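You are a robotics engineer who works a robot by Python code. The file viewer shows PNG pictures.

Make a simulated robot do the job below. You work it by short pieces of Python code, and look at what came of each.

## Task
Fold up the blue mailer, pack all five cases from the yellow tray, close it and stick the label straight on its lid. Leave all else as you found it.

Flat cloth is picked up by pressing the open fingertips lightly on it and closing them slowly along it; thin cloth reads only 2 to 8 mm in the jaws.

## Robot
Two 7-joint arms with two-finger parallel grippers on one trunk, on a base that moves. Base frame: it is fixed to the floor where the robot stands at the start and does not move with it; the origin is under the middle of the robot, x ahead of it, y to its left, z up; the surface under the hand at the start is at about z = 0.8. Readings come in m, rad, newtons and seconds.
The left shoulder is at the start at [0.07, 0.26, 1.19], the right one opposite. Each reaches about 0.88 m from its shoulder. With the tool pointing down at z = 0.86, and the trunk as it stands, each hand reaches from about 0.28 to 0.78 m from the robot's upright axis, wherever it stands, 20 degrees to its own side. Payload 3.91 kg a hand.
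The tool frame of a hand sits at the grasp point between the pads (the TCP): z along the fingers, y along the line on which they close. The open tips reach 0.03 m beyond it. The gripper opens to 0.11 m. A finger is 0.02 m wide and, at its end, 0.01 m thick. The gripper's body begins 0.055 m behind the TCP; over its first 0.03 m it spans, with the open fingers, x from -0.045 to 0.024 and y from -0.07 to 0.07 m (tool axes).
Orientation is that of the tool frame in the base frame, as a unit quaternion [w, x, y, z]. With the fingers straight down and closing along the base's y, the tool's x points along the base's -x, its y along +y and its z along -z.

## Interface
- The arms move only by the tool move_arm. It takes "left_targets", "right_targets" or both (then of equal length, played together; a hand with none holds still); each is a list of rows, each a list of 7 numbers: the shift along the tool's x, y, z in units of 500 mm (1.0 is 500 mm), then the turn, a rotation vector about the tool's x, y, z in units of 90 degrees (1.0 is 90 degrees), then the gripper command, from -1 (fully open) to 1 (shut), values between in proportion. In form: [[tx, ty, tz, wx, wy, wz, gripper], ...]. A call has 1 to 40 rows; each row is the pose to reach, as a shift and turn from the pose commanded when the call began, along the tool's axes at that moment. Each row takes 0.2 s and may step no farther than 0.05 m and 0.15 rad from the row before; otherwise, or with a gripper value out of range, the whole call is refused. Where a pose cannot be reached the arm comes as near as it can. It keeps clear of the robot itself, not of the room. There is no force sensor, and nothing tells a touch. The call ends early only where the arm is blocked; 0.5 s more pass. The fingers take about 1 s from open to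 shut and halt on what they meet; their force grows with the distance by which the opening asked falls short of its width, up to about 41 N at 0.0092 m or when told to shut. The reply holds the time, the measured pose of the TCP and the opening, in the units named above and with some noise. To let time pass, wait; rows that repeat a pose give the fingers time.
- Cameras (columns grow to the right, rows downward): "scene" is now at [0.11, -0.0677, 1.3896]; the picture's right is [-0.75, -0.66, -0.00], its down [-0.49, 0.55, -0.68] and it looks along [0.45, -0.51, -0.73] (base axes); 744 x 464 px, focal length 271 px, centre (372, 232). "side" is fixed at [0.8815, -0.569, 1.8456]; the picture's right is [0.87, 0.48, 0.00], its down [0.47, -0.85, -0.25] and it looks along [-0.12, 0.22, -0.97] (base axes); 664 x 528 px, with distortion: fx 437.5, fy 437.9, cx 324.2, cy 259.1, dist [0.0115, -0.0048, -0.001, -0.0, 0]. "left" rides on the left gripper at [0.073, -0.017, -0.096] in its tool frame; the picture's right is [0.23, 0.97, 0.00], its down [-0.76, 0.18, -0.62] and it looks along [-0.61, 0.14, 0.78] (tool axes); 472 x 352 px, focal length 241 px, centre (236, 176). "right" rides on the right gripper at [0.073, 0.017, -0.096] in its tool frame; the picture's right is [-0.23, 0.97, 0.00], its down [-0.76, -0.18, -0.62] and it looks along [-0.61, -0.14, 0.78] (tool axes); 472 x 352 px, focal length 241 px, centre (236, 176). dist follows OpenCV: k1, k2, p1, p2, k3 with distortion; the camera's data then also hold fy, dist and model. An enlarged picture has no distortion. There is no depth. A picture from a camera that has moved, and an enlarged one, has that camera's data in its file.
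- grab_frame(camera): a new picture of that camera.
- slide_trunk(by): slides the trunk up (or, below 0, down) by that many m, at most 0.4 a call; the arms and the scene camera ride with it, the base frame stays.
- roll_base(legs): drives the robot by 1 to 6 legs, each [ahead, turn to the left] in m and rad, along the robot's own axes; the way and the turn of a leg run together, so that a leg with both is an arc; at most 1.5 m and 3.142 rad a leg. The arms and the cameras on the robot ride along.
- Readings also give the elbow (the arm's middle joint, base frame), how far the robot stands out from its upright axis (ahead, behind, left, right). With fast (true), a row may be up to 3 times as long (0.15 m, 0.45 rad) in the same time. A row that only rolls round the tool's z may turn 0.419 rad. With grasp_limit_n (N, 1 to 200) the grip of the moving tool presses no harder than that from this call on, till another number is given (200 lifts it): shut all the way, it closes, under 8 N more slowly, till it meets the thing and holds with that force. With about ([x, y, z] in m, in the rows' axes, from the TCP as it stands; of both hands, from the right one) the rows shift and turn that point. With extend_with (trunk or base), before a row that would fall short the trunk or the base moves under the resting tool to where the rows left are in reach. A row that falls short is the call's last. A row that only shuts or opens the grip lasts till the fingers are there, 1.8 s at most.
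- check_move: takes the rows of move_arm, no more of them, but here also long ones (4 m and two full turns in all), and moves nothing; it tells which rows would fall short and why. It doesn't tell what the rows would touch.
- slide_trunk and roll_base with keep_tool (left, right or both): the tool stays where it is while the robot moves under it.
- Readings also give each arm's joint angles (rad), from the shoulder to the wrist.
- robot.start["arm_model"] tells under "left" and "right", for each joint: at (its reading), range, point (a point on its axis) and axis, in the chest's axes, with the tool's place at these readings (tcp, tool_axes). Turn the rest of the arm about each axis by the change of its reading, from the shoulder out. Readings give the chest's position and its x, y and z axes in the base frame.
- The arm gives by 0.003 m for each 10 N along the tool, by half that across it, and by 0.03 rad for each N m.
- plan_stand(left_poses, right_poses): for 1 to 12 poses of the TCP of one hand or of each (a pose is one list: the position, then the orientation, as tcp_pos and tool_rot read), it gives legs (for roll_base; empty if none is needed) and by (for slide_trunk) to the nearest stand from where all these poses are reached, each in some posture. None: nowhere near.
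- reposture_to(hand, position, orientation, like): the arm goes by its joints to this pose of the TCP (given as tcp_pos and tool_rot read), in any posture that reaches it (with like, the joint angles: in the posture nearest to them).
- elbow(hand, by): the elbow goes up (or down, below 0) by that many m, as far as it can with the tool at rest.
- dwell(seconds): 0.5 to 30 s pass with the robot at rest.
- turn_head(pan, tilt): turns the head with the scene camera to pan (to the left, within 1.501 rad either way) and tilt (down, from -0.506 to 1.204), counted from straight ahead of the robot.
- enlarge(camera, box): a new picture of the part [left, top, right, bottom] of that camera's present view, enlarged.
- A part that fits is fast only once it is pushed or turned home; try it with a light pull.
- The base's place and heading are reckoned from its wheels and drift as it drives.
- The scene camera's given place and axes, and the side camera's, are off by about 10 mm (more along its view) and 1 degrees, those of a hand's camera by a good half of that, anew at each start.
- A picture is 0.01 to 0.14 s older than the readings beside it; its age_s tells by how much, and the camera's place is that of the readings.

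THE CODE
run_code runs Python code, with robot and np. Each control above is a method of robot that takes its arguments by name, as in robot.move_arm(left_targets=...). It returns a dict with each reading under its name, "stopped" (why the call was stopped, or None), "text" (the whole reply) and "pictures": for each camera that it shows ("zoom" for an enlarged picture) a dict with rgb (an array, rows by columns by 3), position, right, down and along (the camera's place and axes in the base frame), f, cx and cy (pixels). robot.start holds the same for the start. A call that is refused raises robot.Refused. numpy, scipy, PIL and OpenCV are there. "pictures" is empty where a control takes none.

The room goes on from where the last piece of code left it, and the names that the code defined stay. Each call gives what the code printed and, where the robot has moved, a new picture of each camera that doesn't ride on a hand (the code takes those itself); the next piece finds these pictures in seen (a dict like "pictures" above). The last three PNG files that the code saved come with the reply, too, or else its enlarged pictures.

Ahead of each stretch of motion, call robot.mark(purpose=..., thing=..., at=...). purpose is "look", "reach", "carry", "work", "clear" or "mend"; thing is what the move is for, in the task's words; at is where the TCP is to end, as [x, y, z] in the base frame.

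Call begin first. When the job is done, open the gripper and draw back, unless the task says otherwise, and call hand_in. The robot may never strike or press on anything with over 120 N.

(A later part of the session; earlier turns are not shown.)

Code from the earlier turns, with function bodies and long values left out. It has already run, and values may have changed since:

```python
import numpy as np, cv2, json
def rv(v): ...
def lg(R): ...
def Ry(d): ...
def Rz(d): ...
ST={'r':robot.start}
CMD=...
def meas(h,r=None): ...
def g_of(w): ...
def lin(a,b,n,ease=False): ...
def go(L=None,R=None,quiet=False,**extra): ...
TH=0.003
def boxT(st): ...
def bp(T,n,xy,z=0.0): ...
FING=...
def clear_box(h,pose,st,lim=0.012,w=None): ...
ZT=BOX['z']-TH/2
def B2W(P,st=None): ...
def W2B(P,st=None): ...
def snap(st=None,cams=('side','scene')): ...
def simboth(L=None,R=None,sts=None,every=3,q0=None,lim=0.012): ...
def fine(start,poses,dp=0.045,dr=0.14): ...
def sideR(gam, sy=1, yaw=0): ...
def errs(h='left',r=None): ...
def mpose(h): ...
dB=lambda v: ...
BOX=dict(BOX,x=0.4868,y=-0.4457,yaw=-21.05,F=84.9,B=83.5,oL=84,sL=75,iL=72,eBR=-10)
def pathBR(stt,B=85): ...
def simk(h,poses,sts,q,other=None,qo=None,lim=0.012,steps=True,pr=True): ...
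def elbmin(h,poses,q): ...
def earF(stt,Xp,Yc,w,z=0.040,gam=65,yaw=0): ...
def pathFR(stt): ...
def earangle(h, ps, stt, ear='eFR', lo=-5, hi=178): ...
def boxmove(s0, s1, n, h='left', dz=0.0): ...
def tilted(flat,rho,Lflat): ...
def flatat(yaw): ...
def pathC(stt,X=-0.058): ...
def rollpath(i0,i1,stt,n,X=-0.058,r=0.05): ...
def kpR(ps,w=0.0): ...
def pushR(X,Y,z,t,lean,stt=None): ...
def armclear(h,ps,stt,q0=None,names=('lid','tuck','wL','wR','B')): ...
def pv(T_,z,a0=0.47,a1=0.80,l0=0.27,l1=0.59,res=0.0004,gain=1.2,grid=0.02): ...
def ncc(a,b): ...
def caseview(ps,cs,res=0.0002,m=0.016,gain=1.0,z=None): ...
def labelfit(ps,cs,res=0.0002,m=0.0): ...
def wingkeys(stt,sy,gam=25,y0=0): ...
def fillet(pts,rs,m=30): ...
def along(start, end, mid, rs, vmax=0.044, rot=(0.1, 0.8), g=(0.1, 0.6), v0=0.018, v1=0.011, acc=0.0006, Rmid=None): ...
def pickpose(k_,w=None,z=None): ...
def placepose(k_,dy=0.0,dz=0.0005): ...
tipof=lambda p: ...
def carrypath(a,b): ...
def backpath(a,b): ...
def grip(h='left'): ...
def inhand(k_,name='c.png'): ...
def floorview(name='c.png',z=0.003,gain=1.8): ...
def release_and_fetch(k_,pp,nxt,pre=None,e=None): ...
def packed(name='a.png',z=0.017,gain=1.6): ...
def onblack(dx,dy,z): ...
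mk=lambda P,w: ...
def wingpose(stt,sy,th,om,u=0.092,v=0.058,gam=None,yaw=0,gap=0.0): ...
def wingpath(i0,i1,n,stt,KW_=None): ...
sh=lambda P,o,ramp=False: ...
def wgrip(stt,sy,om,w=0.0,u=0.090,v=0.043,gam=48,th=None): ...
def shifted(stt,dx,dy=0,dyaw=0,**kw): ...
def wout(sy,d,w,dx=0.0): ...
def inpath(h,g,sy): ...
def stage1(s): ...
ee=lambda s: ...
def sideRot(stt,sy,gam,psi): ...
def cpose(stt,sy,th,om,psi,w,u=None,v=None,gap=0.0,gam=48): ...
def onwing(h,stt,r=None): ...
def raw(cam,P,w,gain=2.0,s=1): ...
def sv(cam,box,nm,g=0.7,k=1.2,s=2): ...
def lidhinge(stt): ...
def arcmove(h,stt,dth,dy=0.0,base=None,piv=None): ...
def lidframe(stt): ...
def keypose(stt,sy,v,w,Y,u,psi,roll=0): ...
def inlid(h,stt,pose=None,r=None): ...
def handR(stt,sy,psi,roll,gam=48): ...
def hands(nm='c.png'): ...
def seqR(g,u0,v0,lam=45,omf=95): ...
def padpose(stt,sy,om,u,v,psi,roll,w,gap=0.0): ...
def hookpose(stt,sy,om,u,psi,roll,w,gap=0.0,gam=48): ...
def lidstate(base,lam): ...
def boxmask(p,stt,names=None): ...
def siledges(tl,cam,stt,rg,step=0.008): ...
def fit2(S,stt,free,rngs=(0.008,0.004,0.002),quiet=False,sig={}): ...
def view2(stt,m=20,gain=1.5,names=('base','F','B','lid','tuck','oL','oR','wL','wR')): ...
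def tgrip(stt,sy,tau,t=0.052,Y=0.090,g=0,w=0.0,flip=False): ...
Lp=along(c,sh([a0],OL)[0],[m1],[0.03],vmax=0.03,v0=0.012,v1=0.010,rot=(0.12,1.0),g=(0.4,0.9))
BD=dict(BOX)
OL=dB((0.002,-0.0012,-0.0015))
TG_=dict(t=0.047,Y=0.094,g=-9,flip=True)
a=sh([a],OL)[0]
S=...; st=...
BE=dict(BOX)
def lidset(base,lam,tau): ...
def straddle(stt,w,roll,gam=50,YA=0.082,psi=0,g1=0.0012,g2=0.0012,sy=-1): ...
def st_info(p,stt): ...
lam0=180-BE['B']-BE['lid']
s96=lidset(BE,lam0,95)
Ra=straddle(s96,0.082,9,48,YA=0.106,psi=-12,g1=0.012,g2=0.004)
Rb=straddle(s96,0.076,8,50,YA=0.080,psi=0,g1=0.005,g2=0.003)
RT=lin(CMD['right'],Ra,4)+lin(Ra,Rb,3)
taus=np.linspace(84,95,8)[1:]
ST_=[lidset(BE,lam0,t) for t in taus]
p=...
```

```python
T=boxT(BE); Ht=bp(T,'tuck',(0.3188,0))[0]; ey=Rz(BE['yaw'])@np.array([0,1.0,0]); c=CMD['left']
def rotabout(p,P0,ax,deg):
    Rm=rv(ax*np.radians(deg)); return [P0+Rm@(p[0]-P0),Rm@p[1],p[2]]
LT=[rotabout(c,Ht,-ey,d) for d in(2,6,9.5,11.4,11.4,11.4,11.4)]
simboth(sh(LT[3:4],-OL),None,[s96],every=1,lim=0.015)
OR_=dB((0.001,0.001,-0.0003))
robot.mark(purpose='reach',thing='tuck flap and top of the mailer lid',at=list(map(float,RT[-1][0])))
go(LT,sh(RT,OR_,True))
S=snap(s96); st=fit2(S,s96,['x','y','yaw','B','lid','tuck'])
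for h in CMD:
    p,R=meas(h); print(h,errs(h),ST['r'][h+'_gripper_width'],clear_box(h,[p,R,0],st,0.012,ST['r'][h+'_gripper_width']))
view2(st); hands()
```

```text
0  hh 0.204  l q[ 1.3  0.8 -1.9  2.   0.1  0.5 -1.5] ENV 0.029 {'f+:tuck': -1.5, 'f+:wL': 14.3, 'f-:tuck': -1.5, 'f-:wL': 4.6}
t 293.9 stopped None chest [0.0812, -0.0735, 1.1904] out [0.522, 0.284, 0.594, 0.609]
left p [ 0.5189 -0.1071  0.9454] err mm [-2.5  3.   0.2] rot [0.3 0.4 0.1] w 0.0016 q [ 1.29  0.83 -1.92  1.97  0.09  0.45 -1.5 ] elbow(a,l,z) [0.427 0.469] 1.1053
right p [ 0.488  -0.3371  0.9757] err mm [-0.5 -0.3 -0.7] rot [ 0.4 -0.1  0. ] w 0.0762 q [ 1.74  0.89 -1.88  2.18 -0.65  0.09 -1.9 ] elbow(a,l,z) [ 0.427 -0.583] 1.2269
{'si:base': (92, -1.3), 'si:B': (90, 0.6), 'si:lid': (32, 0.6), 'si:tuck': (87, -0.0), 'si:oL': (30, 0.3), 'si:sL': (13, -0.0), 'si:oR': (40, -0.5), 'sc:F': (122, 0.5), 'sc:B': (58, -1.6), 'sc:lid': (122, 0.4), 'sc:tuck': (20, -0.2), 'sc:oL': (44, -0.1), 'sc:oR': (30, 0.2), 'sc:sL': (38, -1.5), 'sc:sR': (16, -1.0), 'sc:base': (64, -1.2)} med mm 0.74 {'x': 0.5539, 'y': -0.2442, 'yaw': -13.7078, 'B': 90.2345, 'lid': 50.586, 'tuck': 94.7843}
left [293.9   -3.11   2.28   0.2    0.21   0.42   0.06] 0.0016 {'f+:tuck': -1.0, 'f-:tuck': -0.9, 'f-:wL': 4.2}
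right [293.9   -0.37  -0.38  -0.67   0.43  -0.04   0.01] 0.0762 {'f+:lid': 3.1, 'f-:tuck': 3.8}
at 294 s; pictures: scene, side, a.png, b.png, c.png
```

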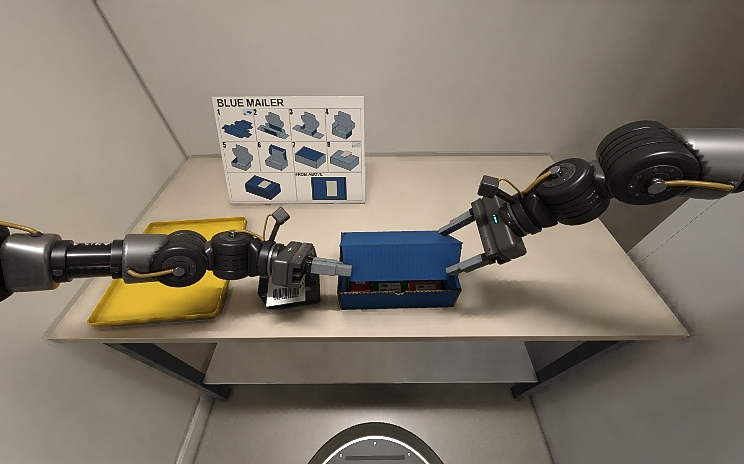

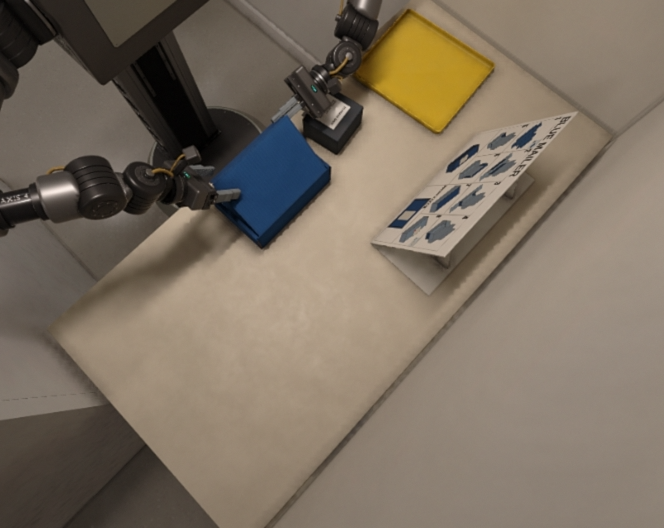

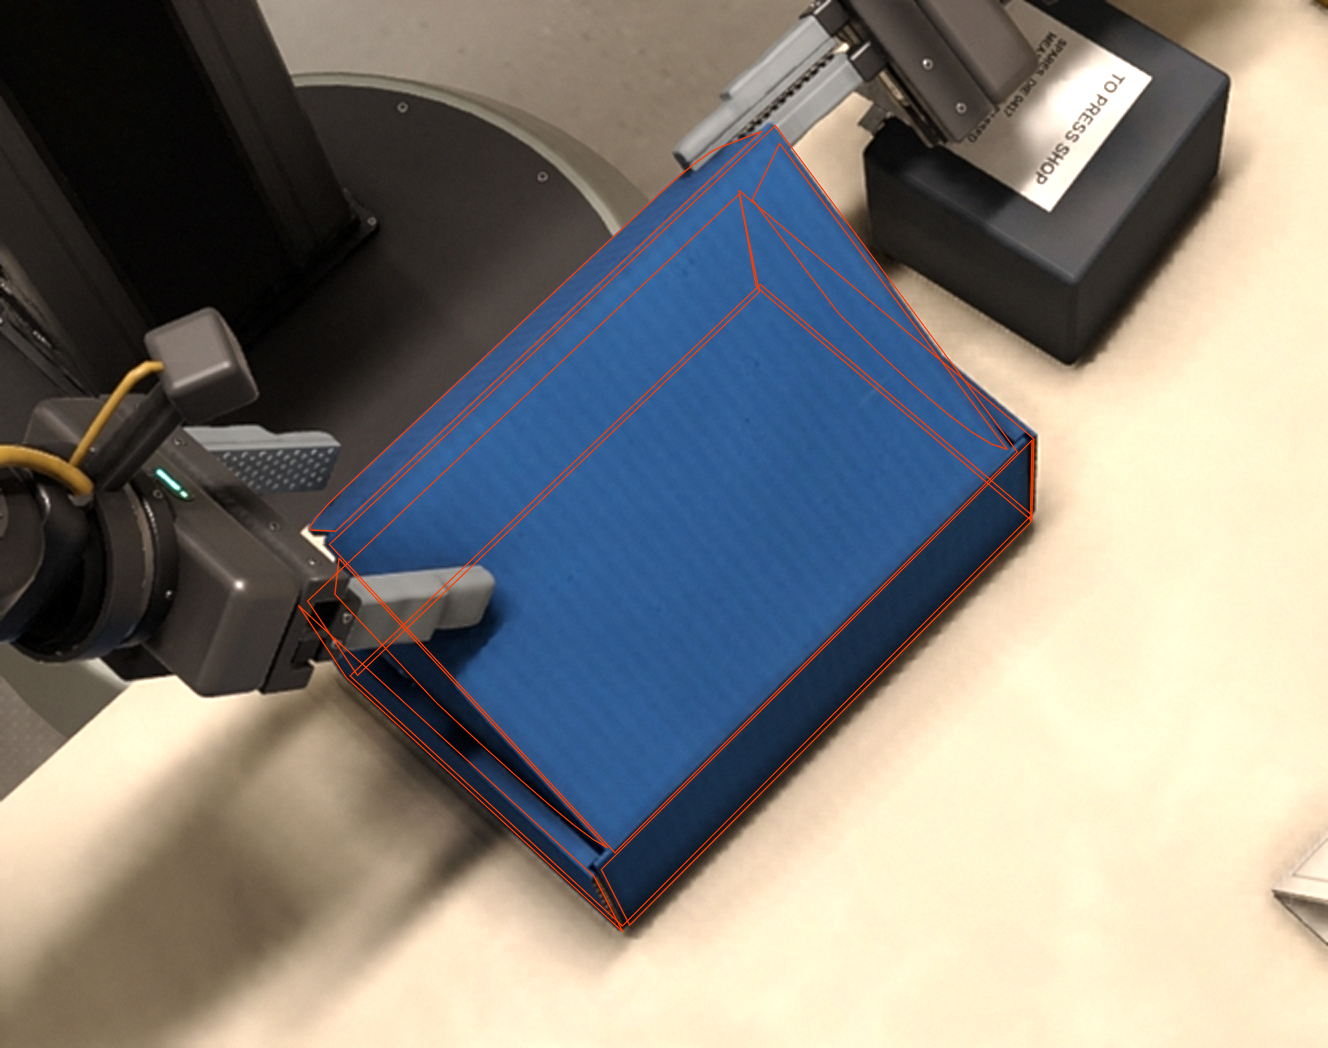

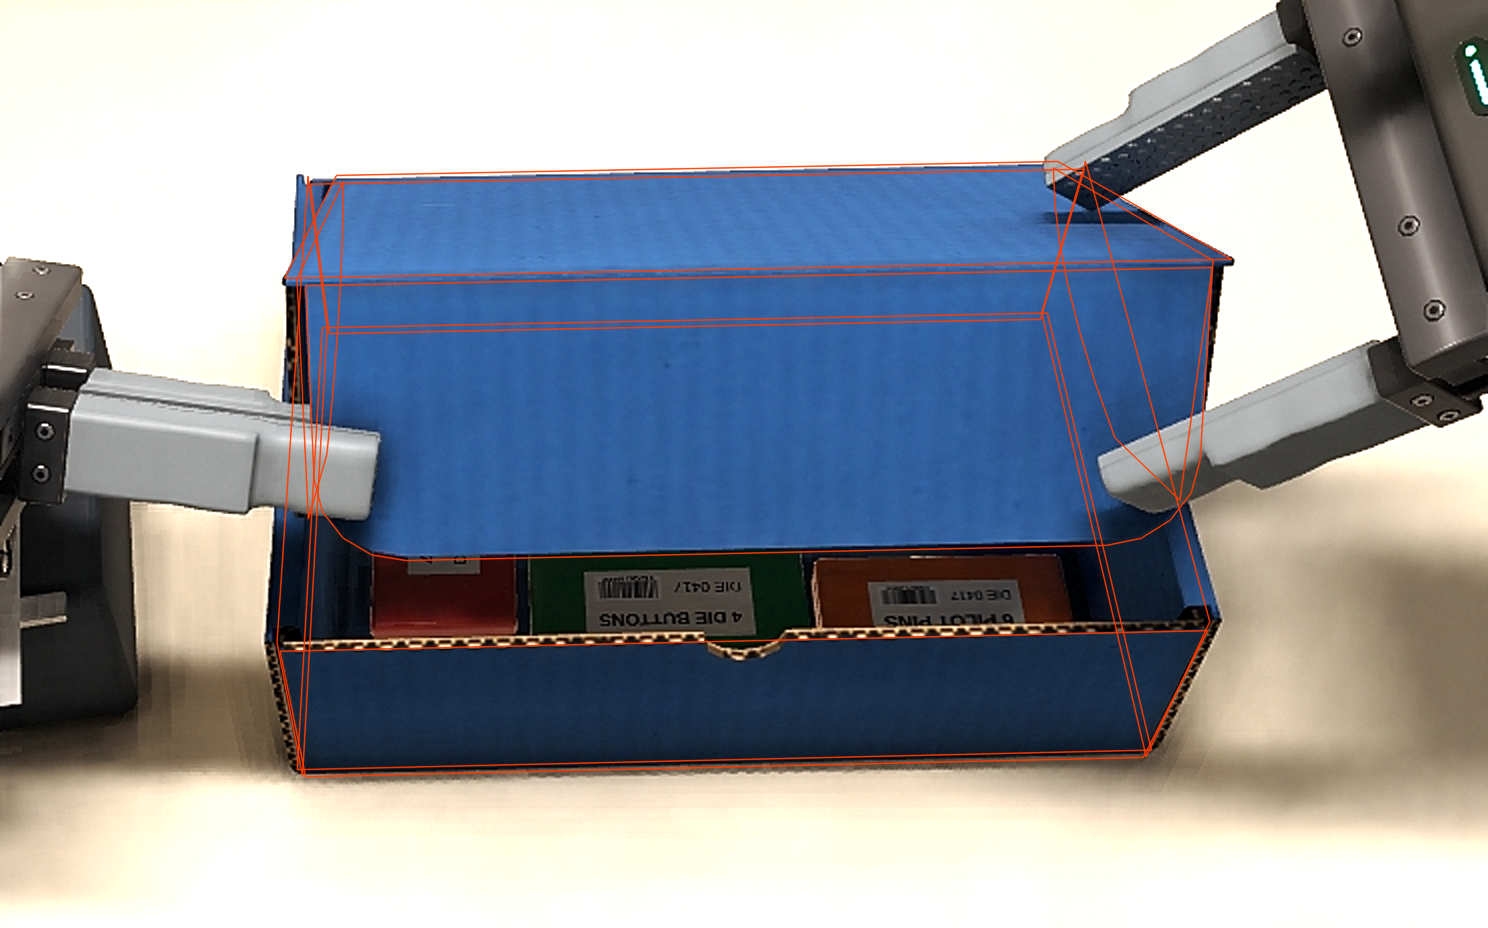

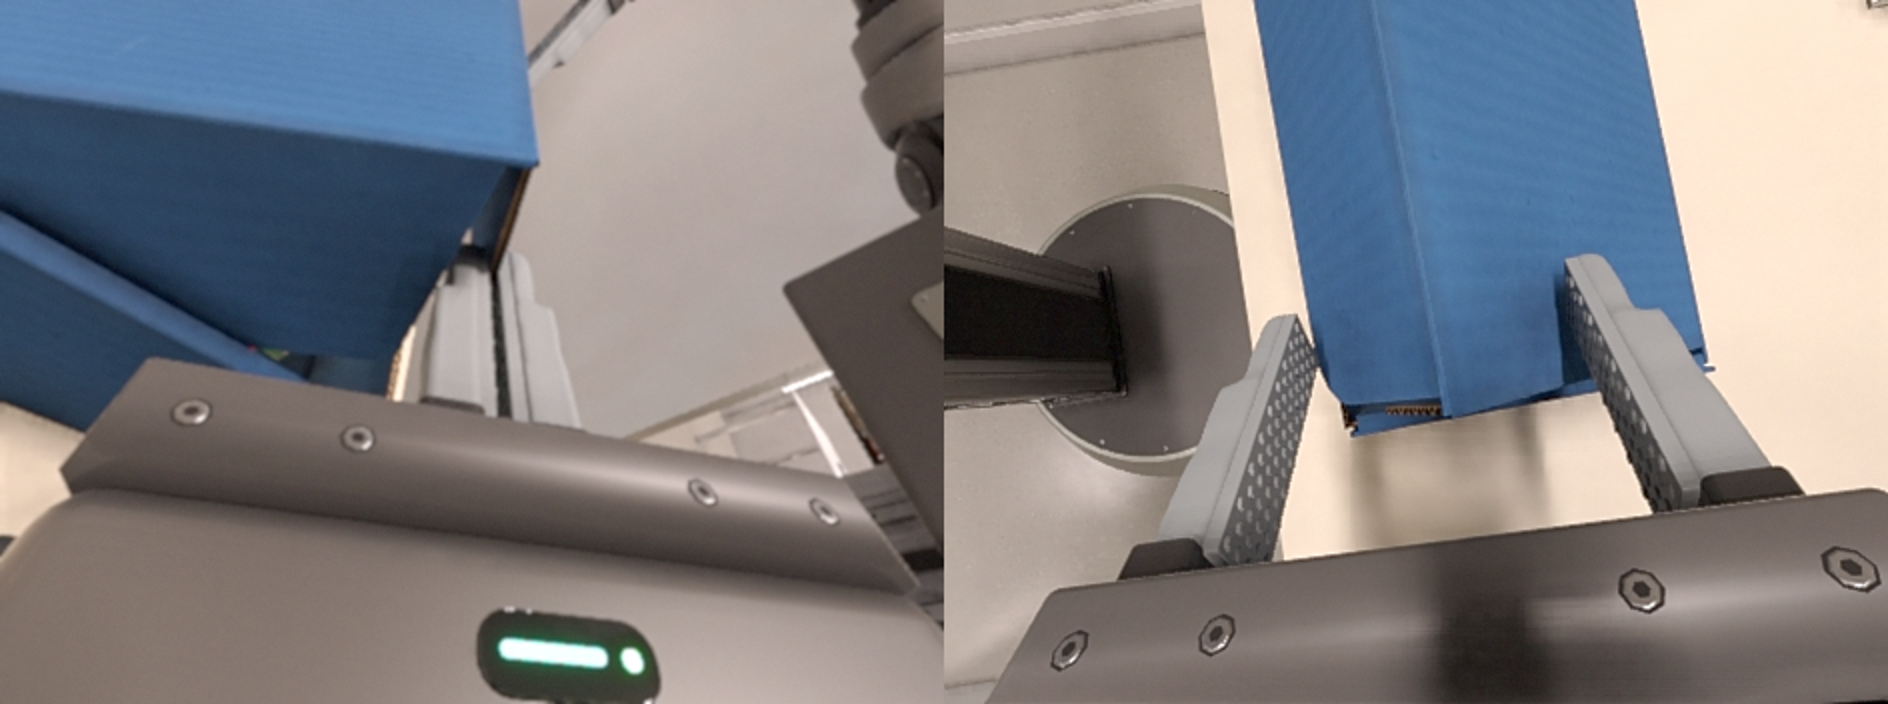

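```python
BOX.update(dict(st,wL=88.5,wR=88.5)); BF=dict(BOX); lam0=180-BF['B']-BF['lid']
OR_=dB((0.0005,0.0005,0.0002))
r1=sh([straddle(lidset(BF,lam0,95),0.072,9,50,0.078,0,0.0005,0.001)],OR_)[0]
c=CMD['left']; T=boxT(BF); nt=-T['tuck'][0][:,2]
l1=[c[0]+nt*0.001,c[1],g_of(0.007)]; l2=[c[0]+nt*0.004,c[1],g_of(0.014)]
robot.mark(purpose='clear',thing='hand the tuck flap over to the right hand',at=list(map(float,l2[0])))
go([c,[c[0],c[1],g_of(0.004)],l1,l2],[lin(CMD['right'],r1,2)[0],r1,r1,r1])
S=snap(BF); st=fit2(S,BF,['x','y','yaw','B','lid','tuck'])
for h in CMD:
    p,R=meas(h); print(h,errs(h),ST['r'][h+'_gripper_width'],clear_box(h,[p,R,0],st,0.012,ST['r'][h+'_gripper_width']))
view2(st); hands()
```

```text
t 295.9 stopped None chest [0.0805, -0.073, 1.1904] out [0.518, 0.284, 0.596, 0.608]
left p [ 0.5147 -0.106   0.9483] err mm [-3.5  3.3  0.8] rot [-0.2 -0.1 -0. ] w 0.0139 q [ 1.29  0.83 -1.92  1.98  0.1   0.45 -1.5 ] elbow(a,l,z) [0.428 0.47 ] 1.1032
right p [ 0.4863 -0.3352  0.9758] err mm [-2.7  0.7  1.7] rot [0.1 0.2 0.3] w 0.0724 q [ 1.74  0.89 -1.88  2.18 -0.66  0.07 -1.91] elbow(a,l,z) [ 0.427 -0.583] 1.2258
{'si:base': (86, -1.5), 'si:B': (88, 0.4), 'si:lid': (34, 0.6), 'si:tuck': (83, -0.0), 'si:oL': (32, 0.2), 'si:sL': (13, 0.1), 'si:oR': (45, -0.6), 'sc:base': (86, -1.0), 'sc:F': (125, 0.4), 'sc:B': (58, -1.3), 'sc:lid': (110, 1.2), 'sc:tuck': (20, -0.2), 'sc:oL': (48, -0.0), 'sc:oR': (32, 0.3), 'sc:sL': (49, -1.4), 'sc:sR': (12, -1.0)} med mm 0.87 {'x': 0.5581, 'y': -0.2452, 'yaw': -13.629, 'B': 89.9012, 'lid': 52.7305, 'tuck': 84.7789}
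left [295.9   -4.14   2.35   0.84  -0.18  -0.15  -0.02] 0.0139 {'f+:tuck': 5.9, 'f-:tuck': 1.0, 'f-:wL': 7.1}
right [295.9   -2.81  -0.01   1.66   0.08   0.18   0.28] 0.0724 {'f+:lid': 1.5, 'f-:tuck': 0.3}
at 296 s; pictures: scene, side, a.png, b.png, c.png
```

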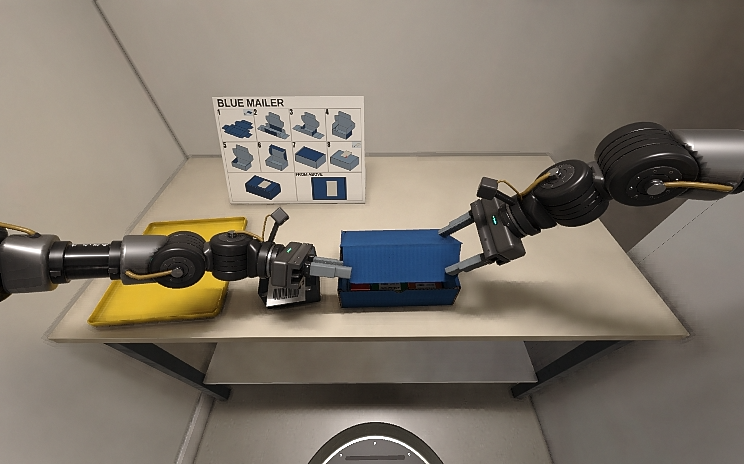

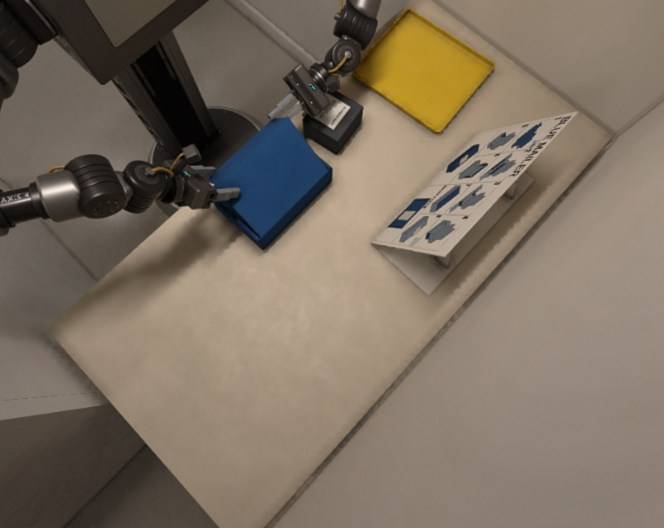

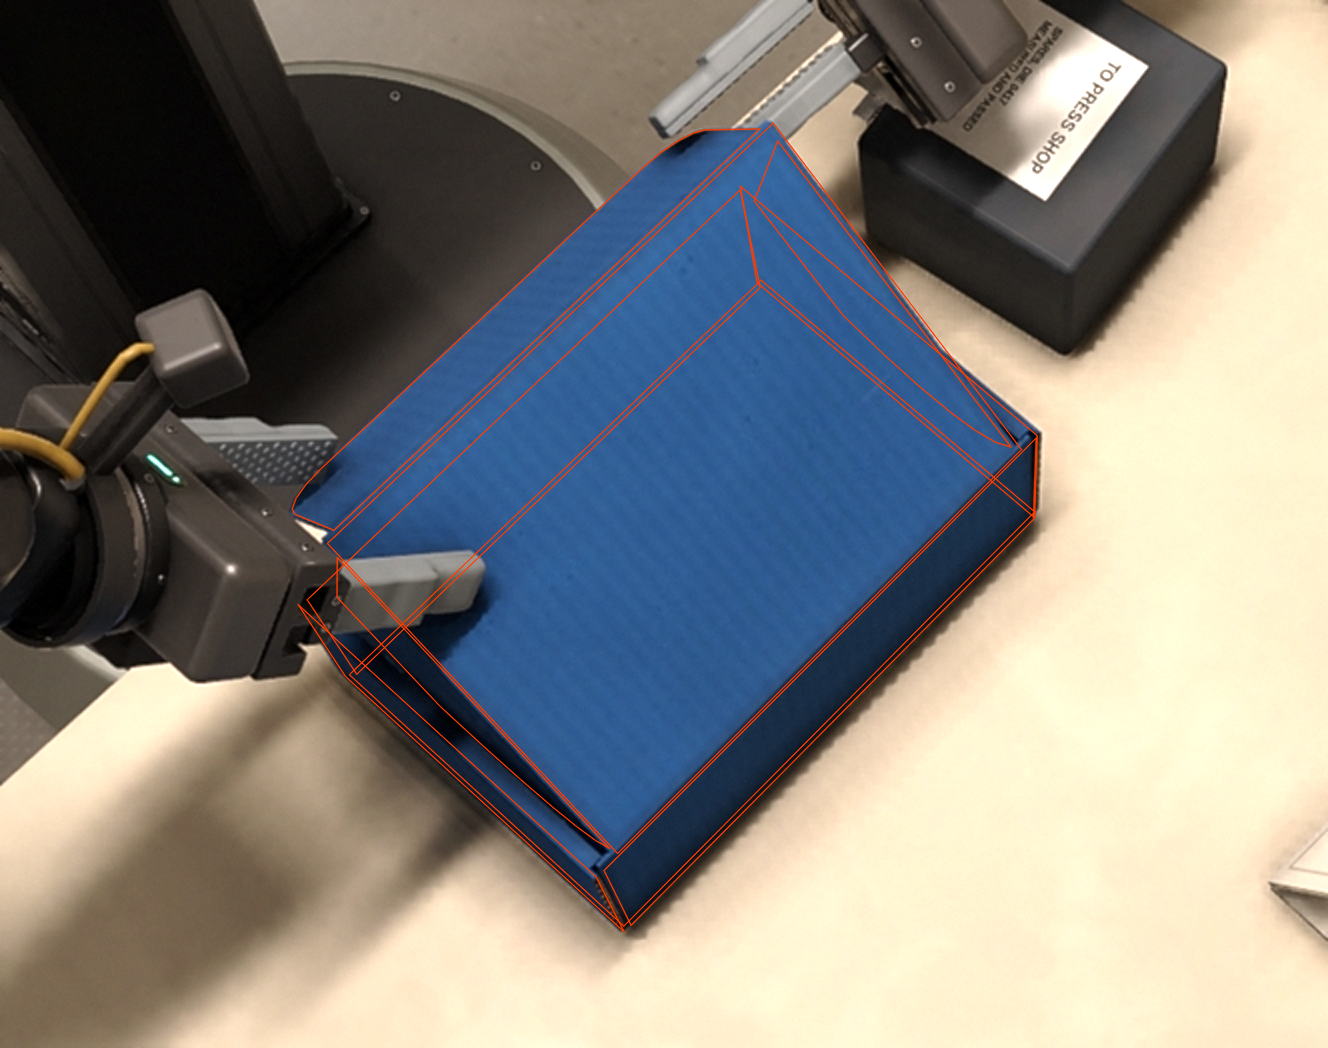

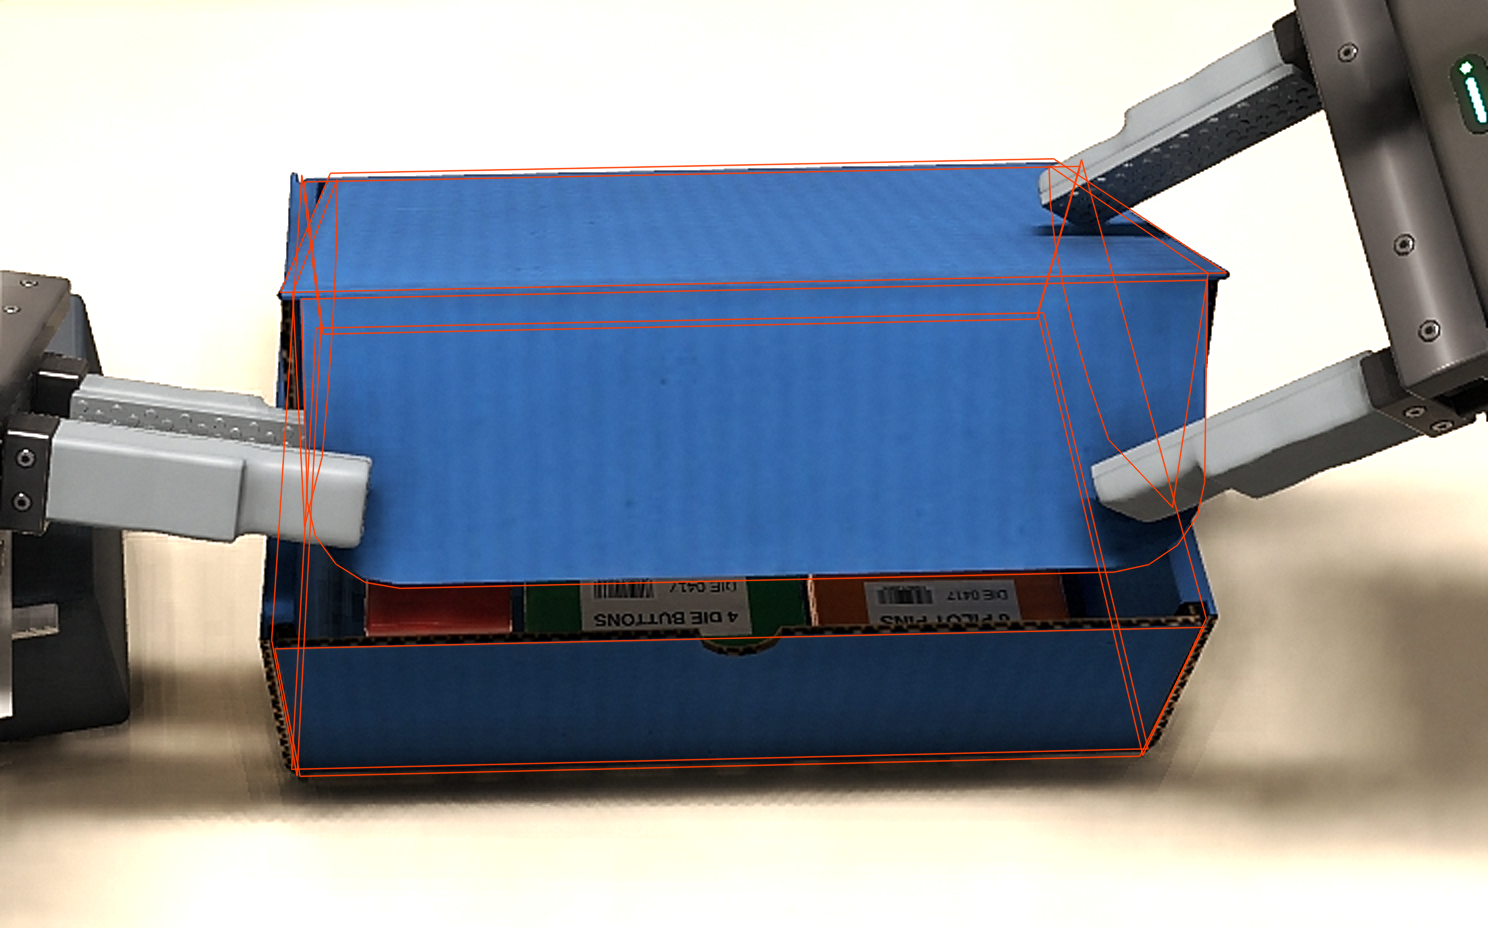

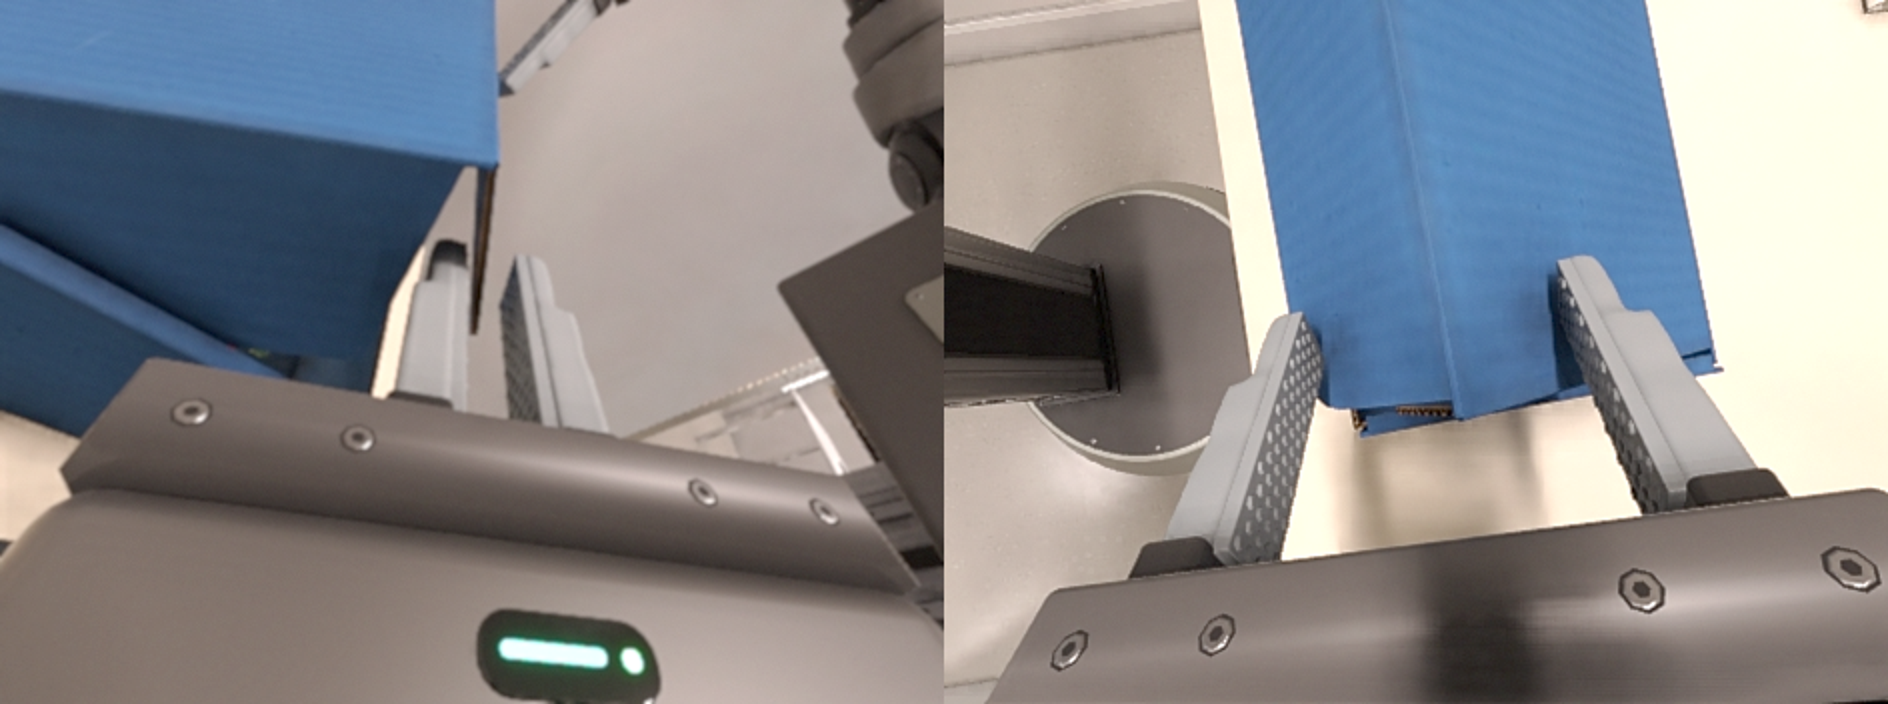

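```python
BOX.update(dict(st,wL=88.5,wR=88.5)); BG=dict(BOX); lamG=180-BG['B']-BG['lid']
def stoppose(stt,Ys,zlow,gam,roll,w,psi=0,gap=0.001):
    R=Rz(stt['yaw'])@Ry(-roll)@sideR(gam,1,psi); Rb=Rz(stt['yaw']); T=boxT(stt); nb=-T['B'][0][:,2]; Pb=bp(T,'B',(0.15,0),-TH/2)[0]
    F=np.vstack([FING+[0,w/2,0],FING*[1,-1,1]-[0,w/2,0]])@R.T; ff=F[(F@nb)<np.median(F@nb)]
    pz=ZT+zlow-ff[:,2].min(); m=ff[:,2]+pz<ZT+0.081; k=(ff[m]@nb).argmin(); ey=Rb[:,1]; cY=ff[m][:,:]@ey
    p=np.linalg.solve(np.array([[0,0,1.0],nb,ey]),[pz,nb@Pb+gap-(ff[m]@nb).min(),ey@Pb+Ys-np.mean(cY)])
    return [p,R,g_of(w)]
c=CMD['left']; out=[c[0]-c[1][:,2]*0.034,c[1],c[2]]
for gam,roll,w,Ys in((52,0,0.04,-0.05),(55,4,0.04,-0.05),(48,0,0.05,-0.05)):
    sp=stoppose(BG,Ys,0.056,gam,roll,w); print(gam,roll,w,W2B(tipof(sp)).round(3),'turn',np.degrees(np.linalg.norm(lg(c[1].T@sp[1]))).round())
    simboth([out]+lin(out,sp,8),None,[BG],every=8,lim=0.03)
    print(clear_box('left',sp,BG,0.03))
```

```text
52 0 0.04 [ 0.119 -0.058  0.062] turn 54.0
0  hh 0.203  l q[ 1.3  0.9 -1.9  2.   0.1  0.5 -1.5] ENV 0.033 {'f+:tuck': 16.7, 'f+:wL': 27.2, 'f-:lid': 27.4, 'f-:tuck': 16.0, 'f-:wL': 9.2}
8  hh 0.082  l q[ 1.6 -0.  -2.1  1.1 -0.4  0.5 -1.7] {'f+:B': 1.0, 'f+:lid': 1.7, 'body:B': 27.0, 'body:lid': 14.0}
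{'f+:B': 1.0, 'f+:lid': 1.7, 'body:B': 27.0, 'body:lid': 14.0}
55 4 0.04 [ 0.12  -0.058  0.064] turn 58.0
0  hh 0.203  l q[ 1.3  0.9 -1.9  2.   0.1  0.5 -1.5] ENV 0.033 {'f+:tuck': 16.7, 'f+:wL': 27.2, 'f-:lid': 27.4, 'f-:tuck': 16.0, 'f-:wL': 9.2}
8  hh 0.077  l q[ 1.6 -0.  -2.2  1.1 -0.4  0.4 -1.7] {'f+:B': 1.2, 'f+:lid': 1.7, 'body:lid': 13.5}
{'f+:B': 1.2, 'f+:lid': 1.7, 'body:lid': 13.5}
48 0 0.05 [ 0.124 -0.06   0.063] turn 50.0
0  hh 0.203  l q[ 1.3  0.9 -1.9  2.   0.1  0.5 -1.5] ENV 0.033 {'f+:tuck': 16.7, 'f+:wL': 27.2, 'f-:lid': 27.4, 'f-:tuck': 16.0, 'f-:wL': 9.2}
8  hh 0.089  l q[ 1.6  0.  -2.1  1.1 -0.3  0.5 -1.7] {'f+:B': 1.0, 'f+:lid': 1.6, 'body:B': 26.2, 'body:lid': 13.4}
{'f+:B': 1.0, 'f+:lid': 1.6, 'body:B': 26.2, 'body:lid': 13.4}
at 296 s; pictures: none, as the robot has not moved
```

```python
OL=dB((0.002,-0.0015,-0.001))
sp=stoppose(BG,-0.048,0.060,52,0,0.046,gap=0.010); spc=sh([sp],OL)[0]
nt=-boxT(BG)['tuck'][0][:,2]; t0=tipof(c)
mid=[t0-c[1][:,2]*0.046-nt*0.002,B2W((0.075,0.140,0.175),BG),B2W((0.134,0.02,0.135),BG)]
Lp=along(c,spc,mid,[0.012,0.06,0.05],vmax=0.042,v0=0.010,v1=0.010,rot=(0.10,0.75),g=(0.3,0.8)); print(len(Lp))
simboth(Lp,None,[BG],every=1,lim=0.025);
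```

```text
14
0  hh 0.184  l q[ 1.3  0.9 -1.9  2.   0.1  0.5 -1.5] ENV 0.031 {'f+:tuck': 2.1, 'f-:tuck': 5.3, 'f-:wL': 2.2}
1  hh 0.210  l q[ 1.3  0.9 -1.9  2.   0.1  0.6 -1.5] ENV 0.033 {'f+:tuck': 22.6, 'f-:tuck': 23.2, 'f-:wL': 15.7}
2  hh 0.215  l q[ 1.4  0.9 -1.9  1.9 -0.   0.6 -1.5] ENV 0.050 {'f+:lid': 21.3, 'f+:wL': 20.6, 'f-:lid': 21.8, 'f-:wL': 21.1}
3  hh 0.213  l q[ 1.5  0.8 -2.   1.8 -0.1  0.6 -1.5] {}
4  hh 0.211  l q[ 1.6  0.7 -2.   1.7 -0.2  0.7 -1.6] {}
5  hh 0.202  l q[ 1.7  0.6 -2.   1.6 -0.3  0.7 -1.6] {}
6  hh 0.183  l q[ 1.7  0.5 -2.1  1.5 -0.3  0.6 -1.7] {}
7  hh 0.160  l q[ 1.8  0.4 -2.1  1.4 -0.4  0.6 -1.7] {}
8  hh 0.140  l q[ 1.8  0.2 -2.1  1.3 -0.4  0.6 -1.7] {}
9  hh 0.127  l q[ 1.7  0.1 -2.1  1.2 -0.4  0.5 -1.7] {}
10  hh 0.119  l q[ 1.7  0.1 -2.1  1.2 -0.4  0.5 -1.7] {'f+:B': 21.5, 'f+:lid': 21.1}
11  hh 0.104  l q[ 1.7  0.  -2.2  1.1 -0.4  0.5 -1.7] {'f+:B': 13.7, 'f+:lid': 14.3}
12  hh 0.095  l q[ 1.6 -0.  -2.2  1.1 -0.4  0.5 -1.7] {'f+:B': 12.7, 'f+:lid': 13.3}
13  hh 0.090  l q[ 1.6 -0.  -2.2  1.  -0.4  0.5 -1.7] {'f+:B': 8.1, 'f+:lid': 8.3, 'body:lid': 22.2}
at 296 s; pictures: none, as the robot has not moved
```

```python
robot.mark(purpose='reach',thing='back wall of the mailer, to steady it',at=list(map(float,spc[0])))
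go(Lp,None)
S=snap(BG); st=fit2(S,BG,['x','y','yaw','B','lid','tuck'])
def gaps(stt,lim=0.014):
    for h in CMD:
        p,R=meas(h); print(h,errs(h),ST['r'][h+'_gripper_width'],clear_box(h,[p,R,0],stt,lim,ST['r'][h+'_gripper_width']))
gaps(st); view2(st); hands()
```

```text
t 299.1 stopped None chest [0.0817, -0.0723, 1.1896] out [0.686, 0.284, 0.328, 0.609]
left p [ 0.6712 -0.3112  0.8916] err mm [-2.5  1.   2.5] rot [-0.3 -0.1 -0.1] w 0.0458 q [ 1.62 -0.01 -2.14  1.06 -0.38  0.5  -1.7 ] elbow(a,l,z) [0.545 0.178] 1.1894
right p [ 0.4881 -0.3355  0.9752] err mm [-0.9  0.4  1.1] rot [0.3 0.2 0.1] w 0.0723 q [ 1.74  0.89 -1.88  2.18 -0.65  0.08 -1.92] elbow(a,l,z) [ 0.426 -0.581] 1.2234
{'si:lid': (28, 0.9), 'si:tuck': (82, -0.0), 'si:sL': (2, -2.1), 'si:base': (33, -1.4), 'si:B': (30, 0.4), 'si:oR': (43, -0.8), 'sc:base': (76, -1.0), 'sc:F': (127, 0.3), 'sc:B': (74, -1.3), 'sc:lid': (115, 0.4), 'sc:tuck': (20, -0.3), 'sc:oL': (39, 0.2), 'sc:oR': (32, 0.2), 'sc:sL': (68, -1.3), 'sc:sR': (12, -1.2)} med mm 0.94 {'x': 0.5584, 'y': -0.2452, 'yaw': -13.4409, 'B': 89.9002, 'lid': 54.1204, 'tuck': 83.2914}
left [299.1   -2.67   0.4    2.52  -0.25  -0.11  -0.09] 0.0458 {'f+:B': 7.2, 'f+:lid': 6.7}
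right [299.1   -0.99   0.12   1.06   0.24   0.26   0.15] 0.0723 {'f+:lid': 4.5, 'f-:tuck': -0.7}
at 299 s; pictures: scene, side, a.png, b.png, c.png
```

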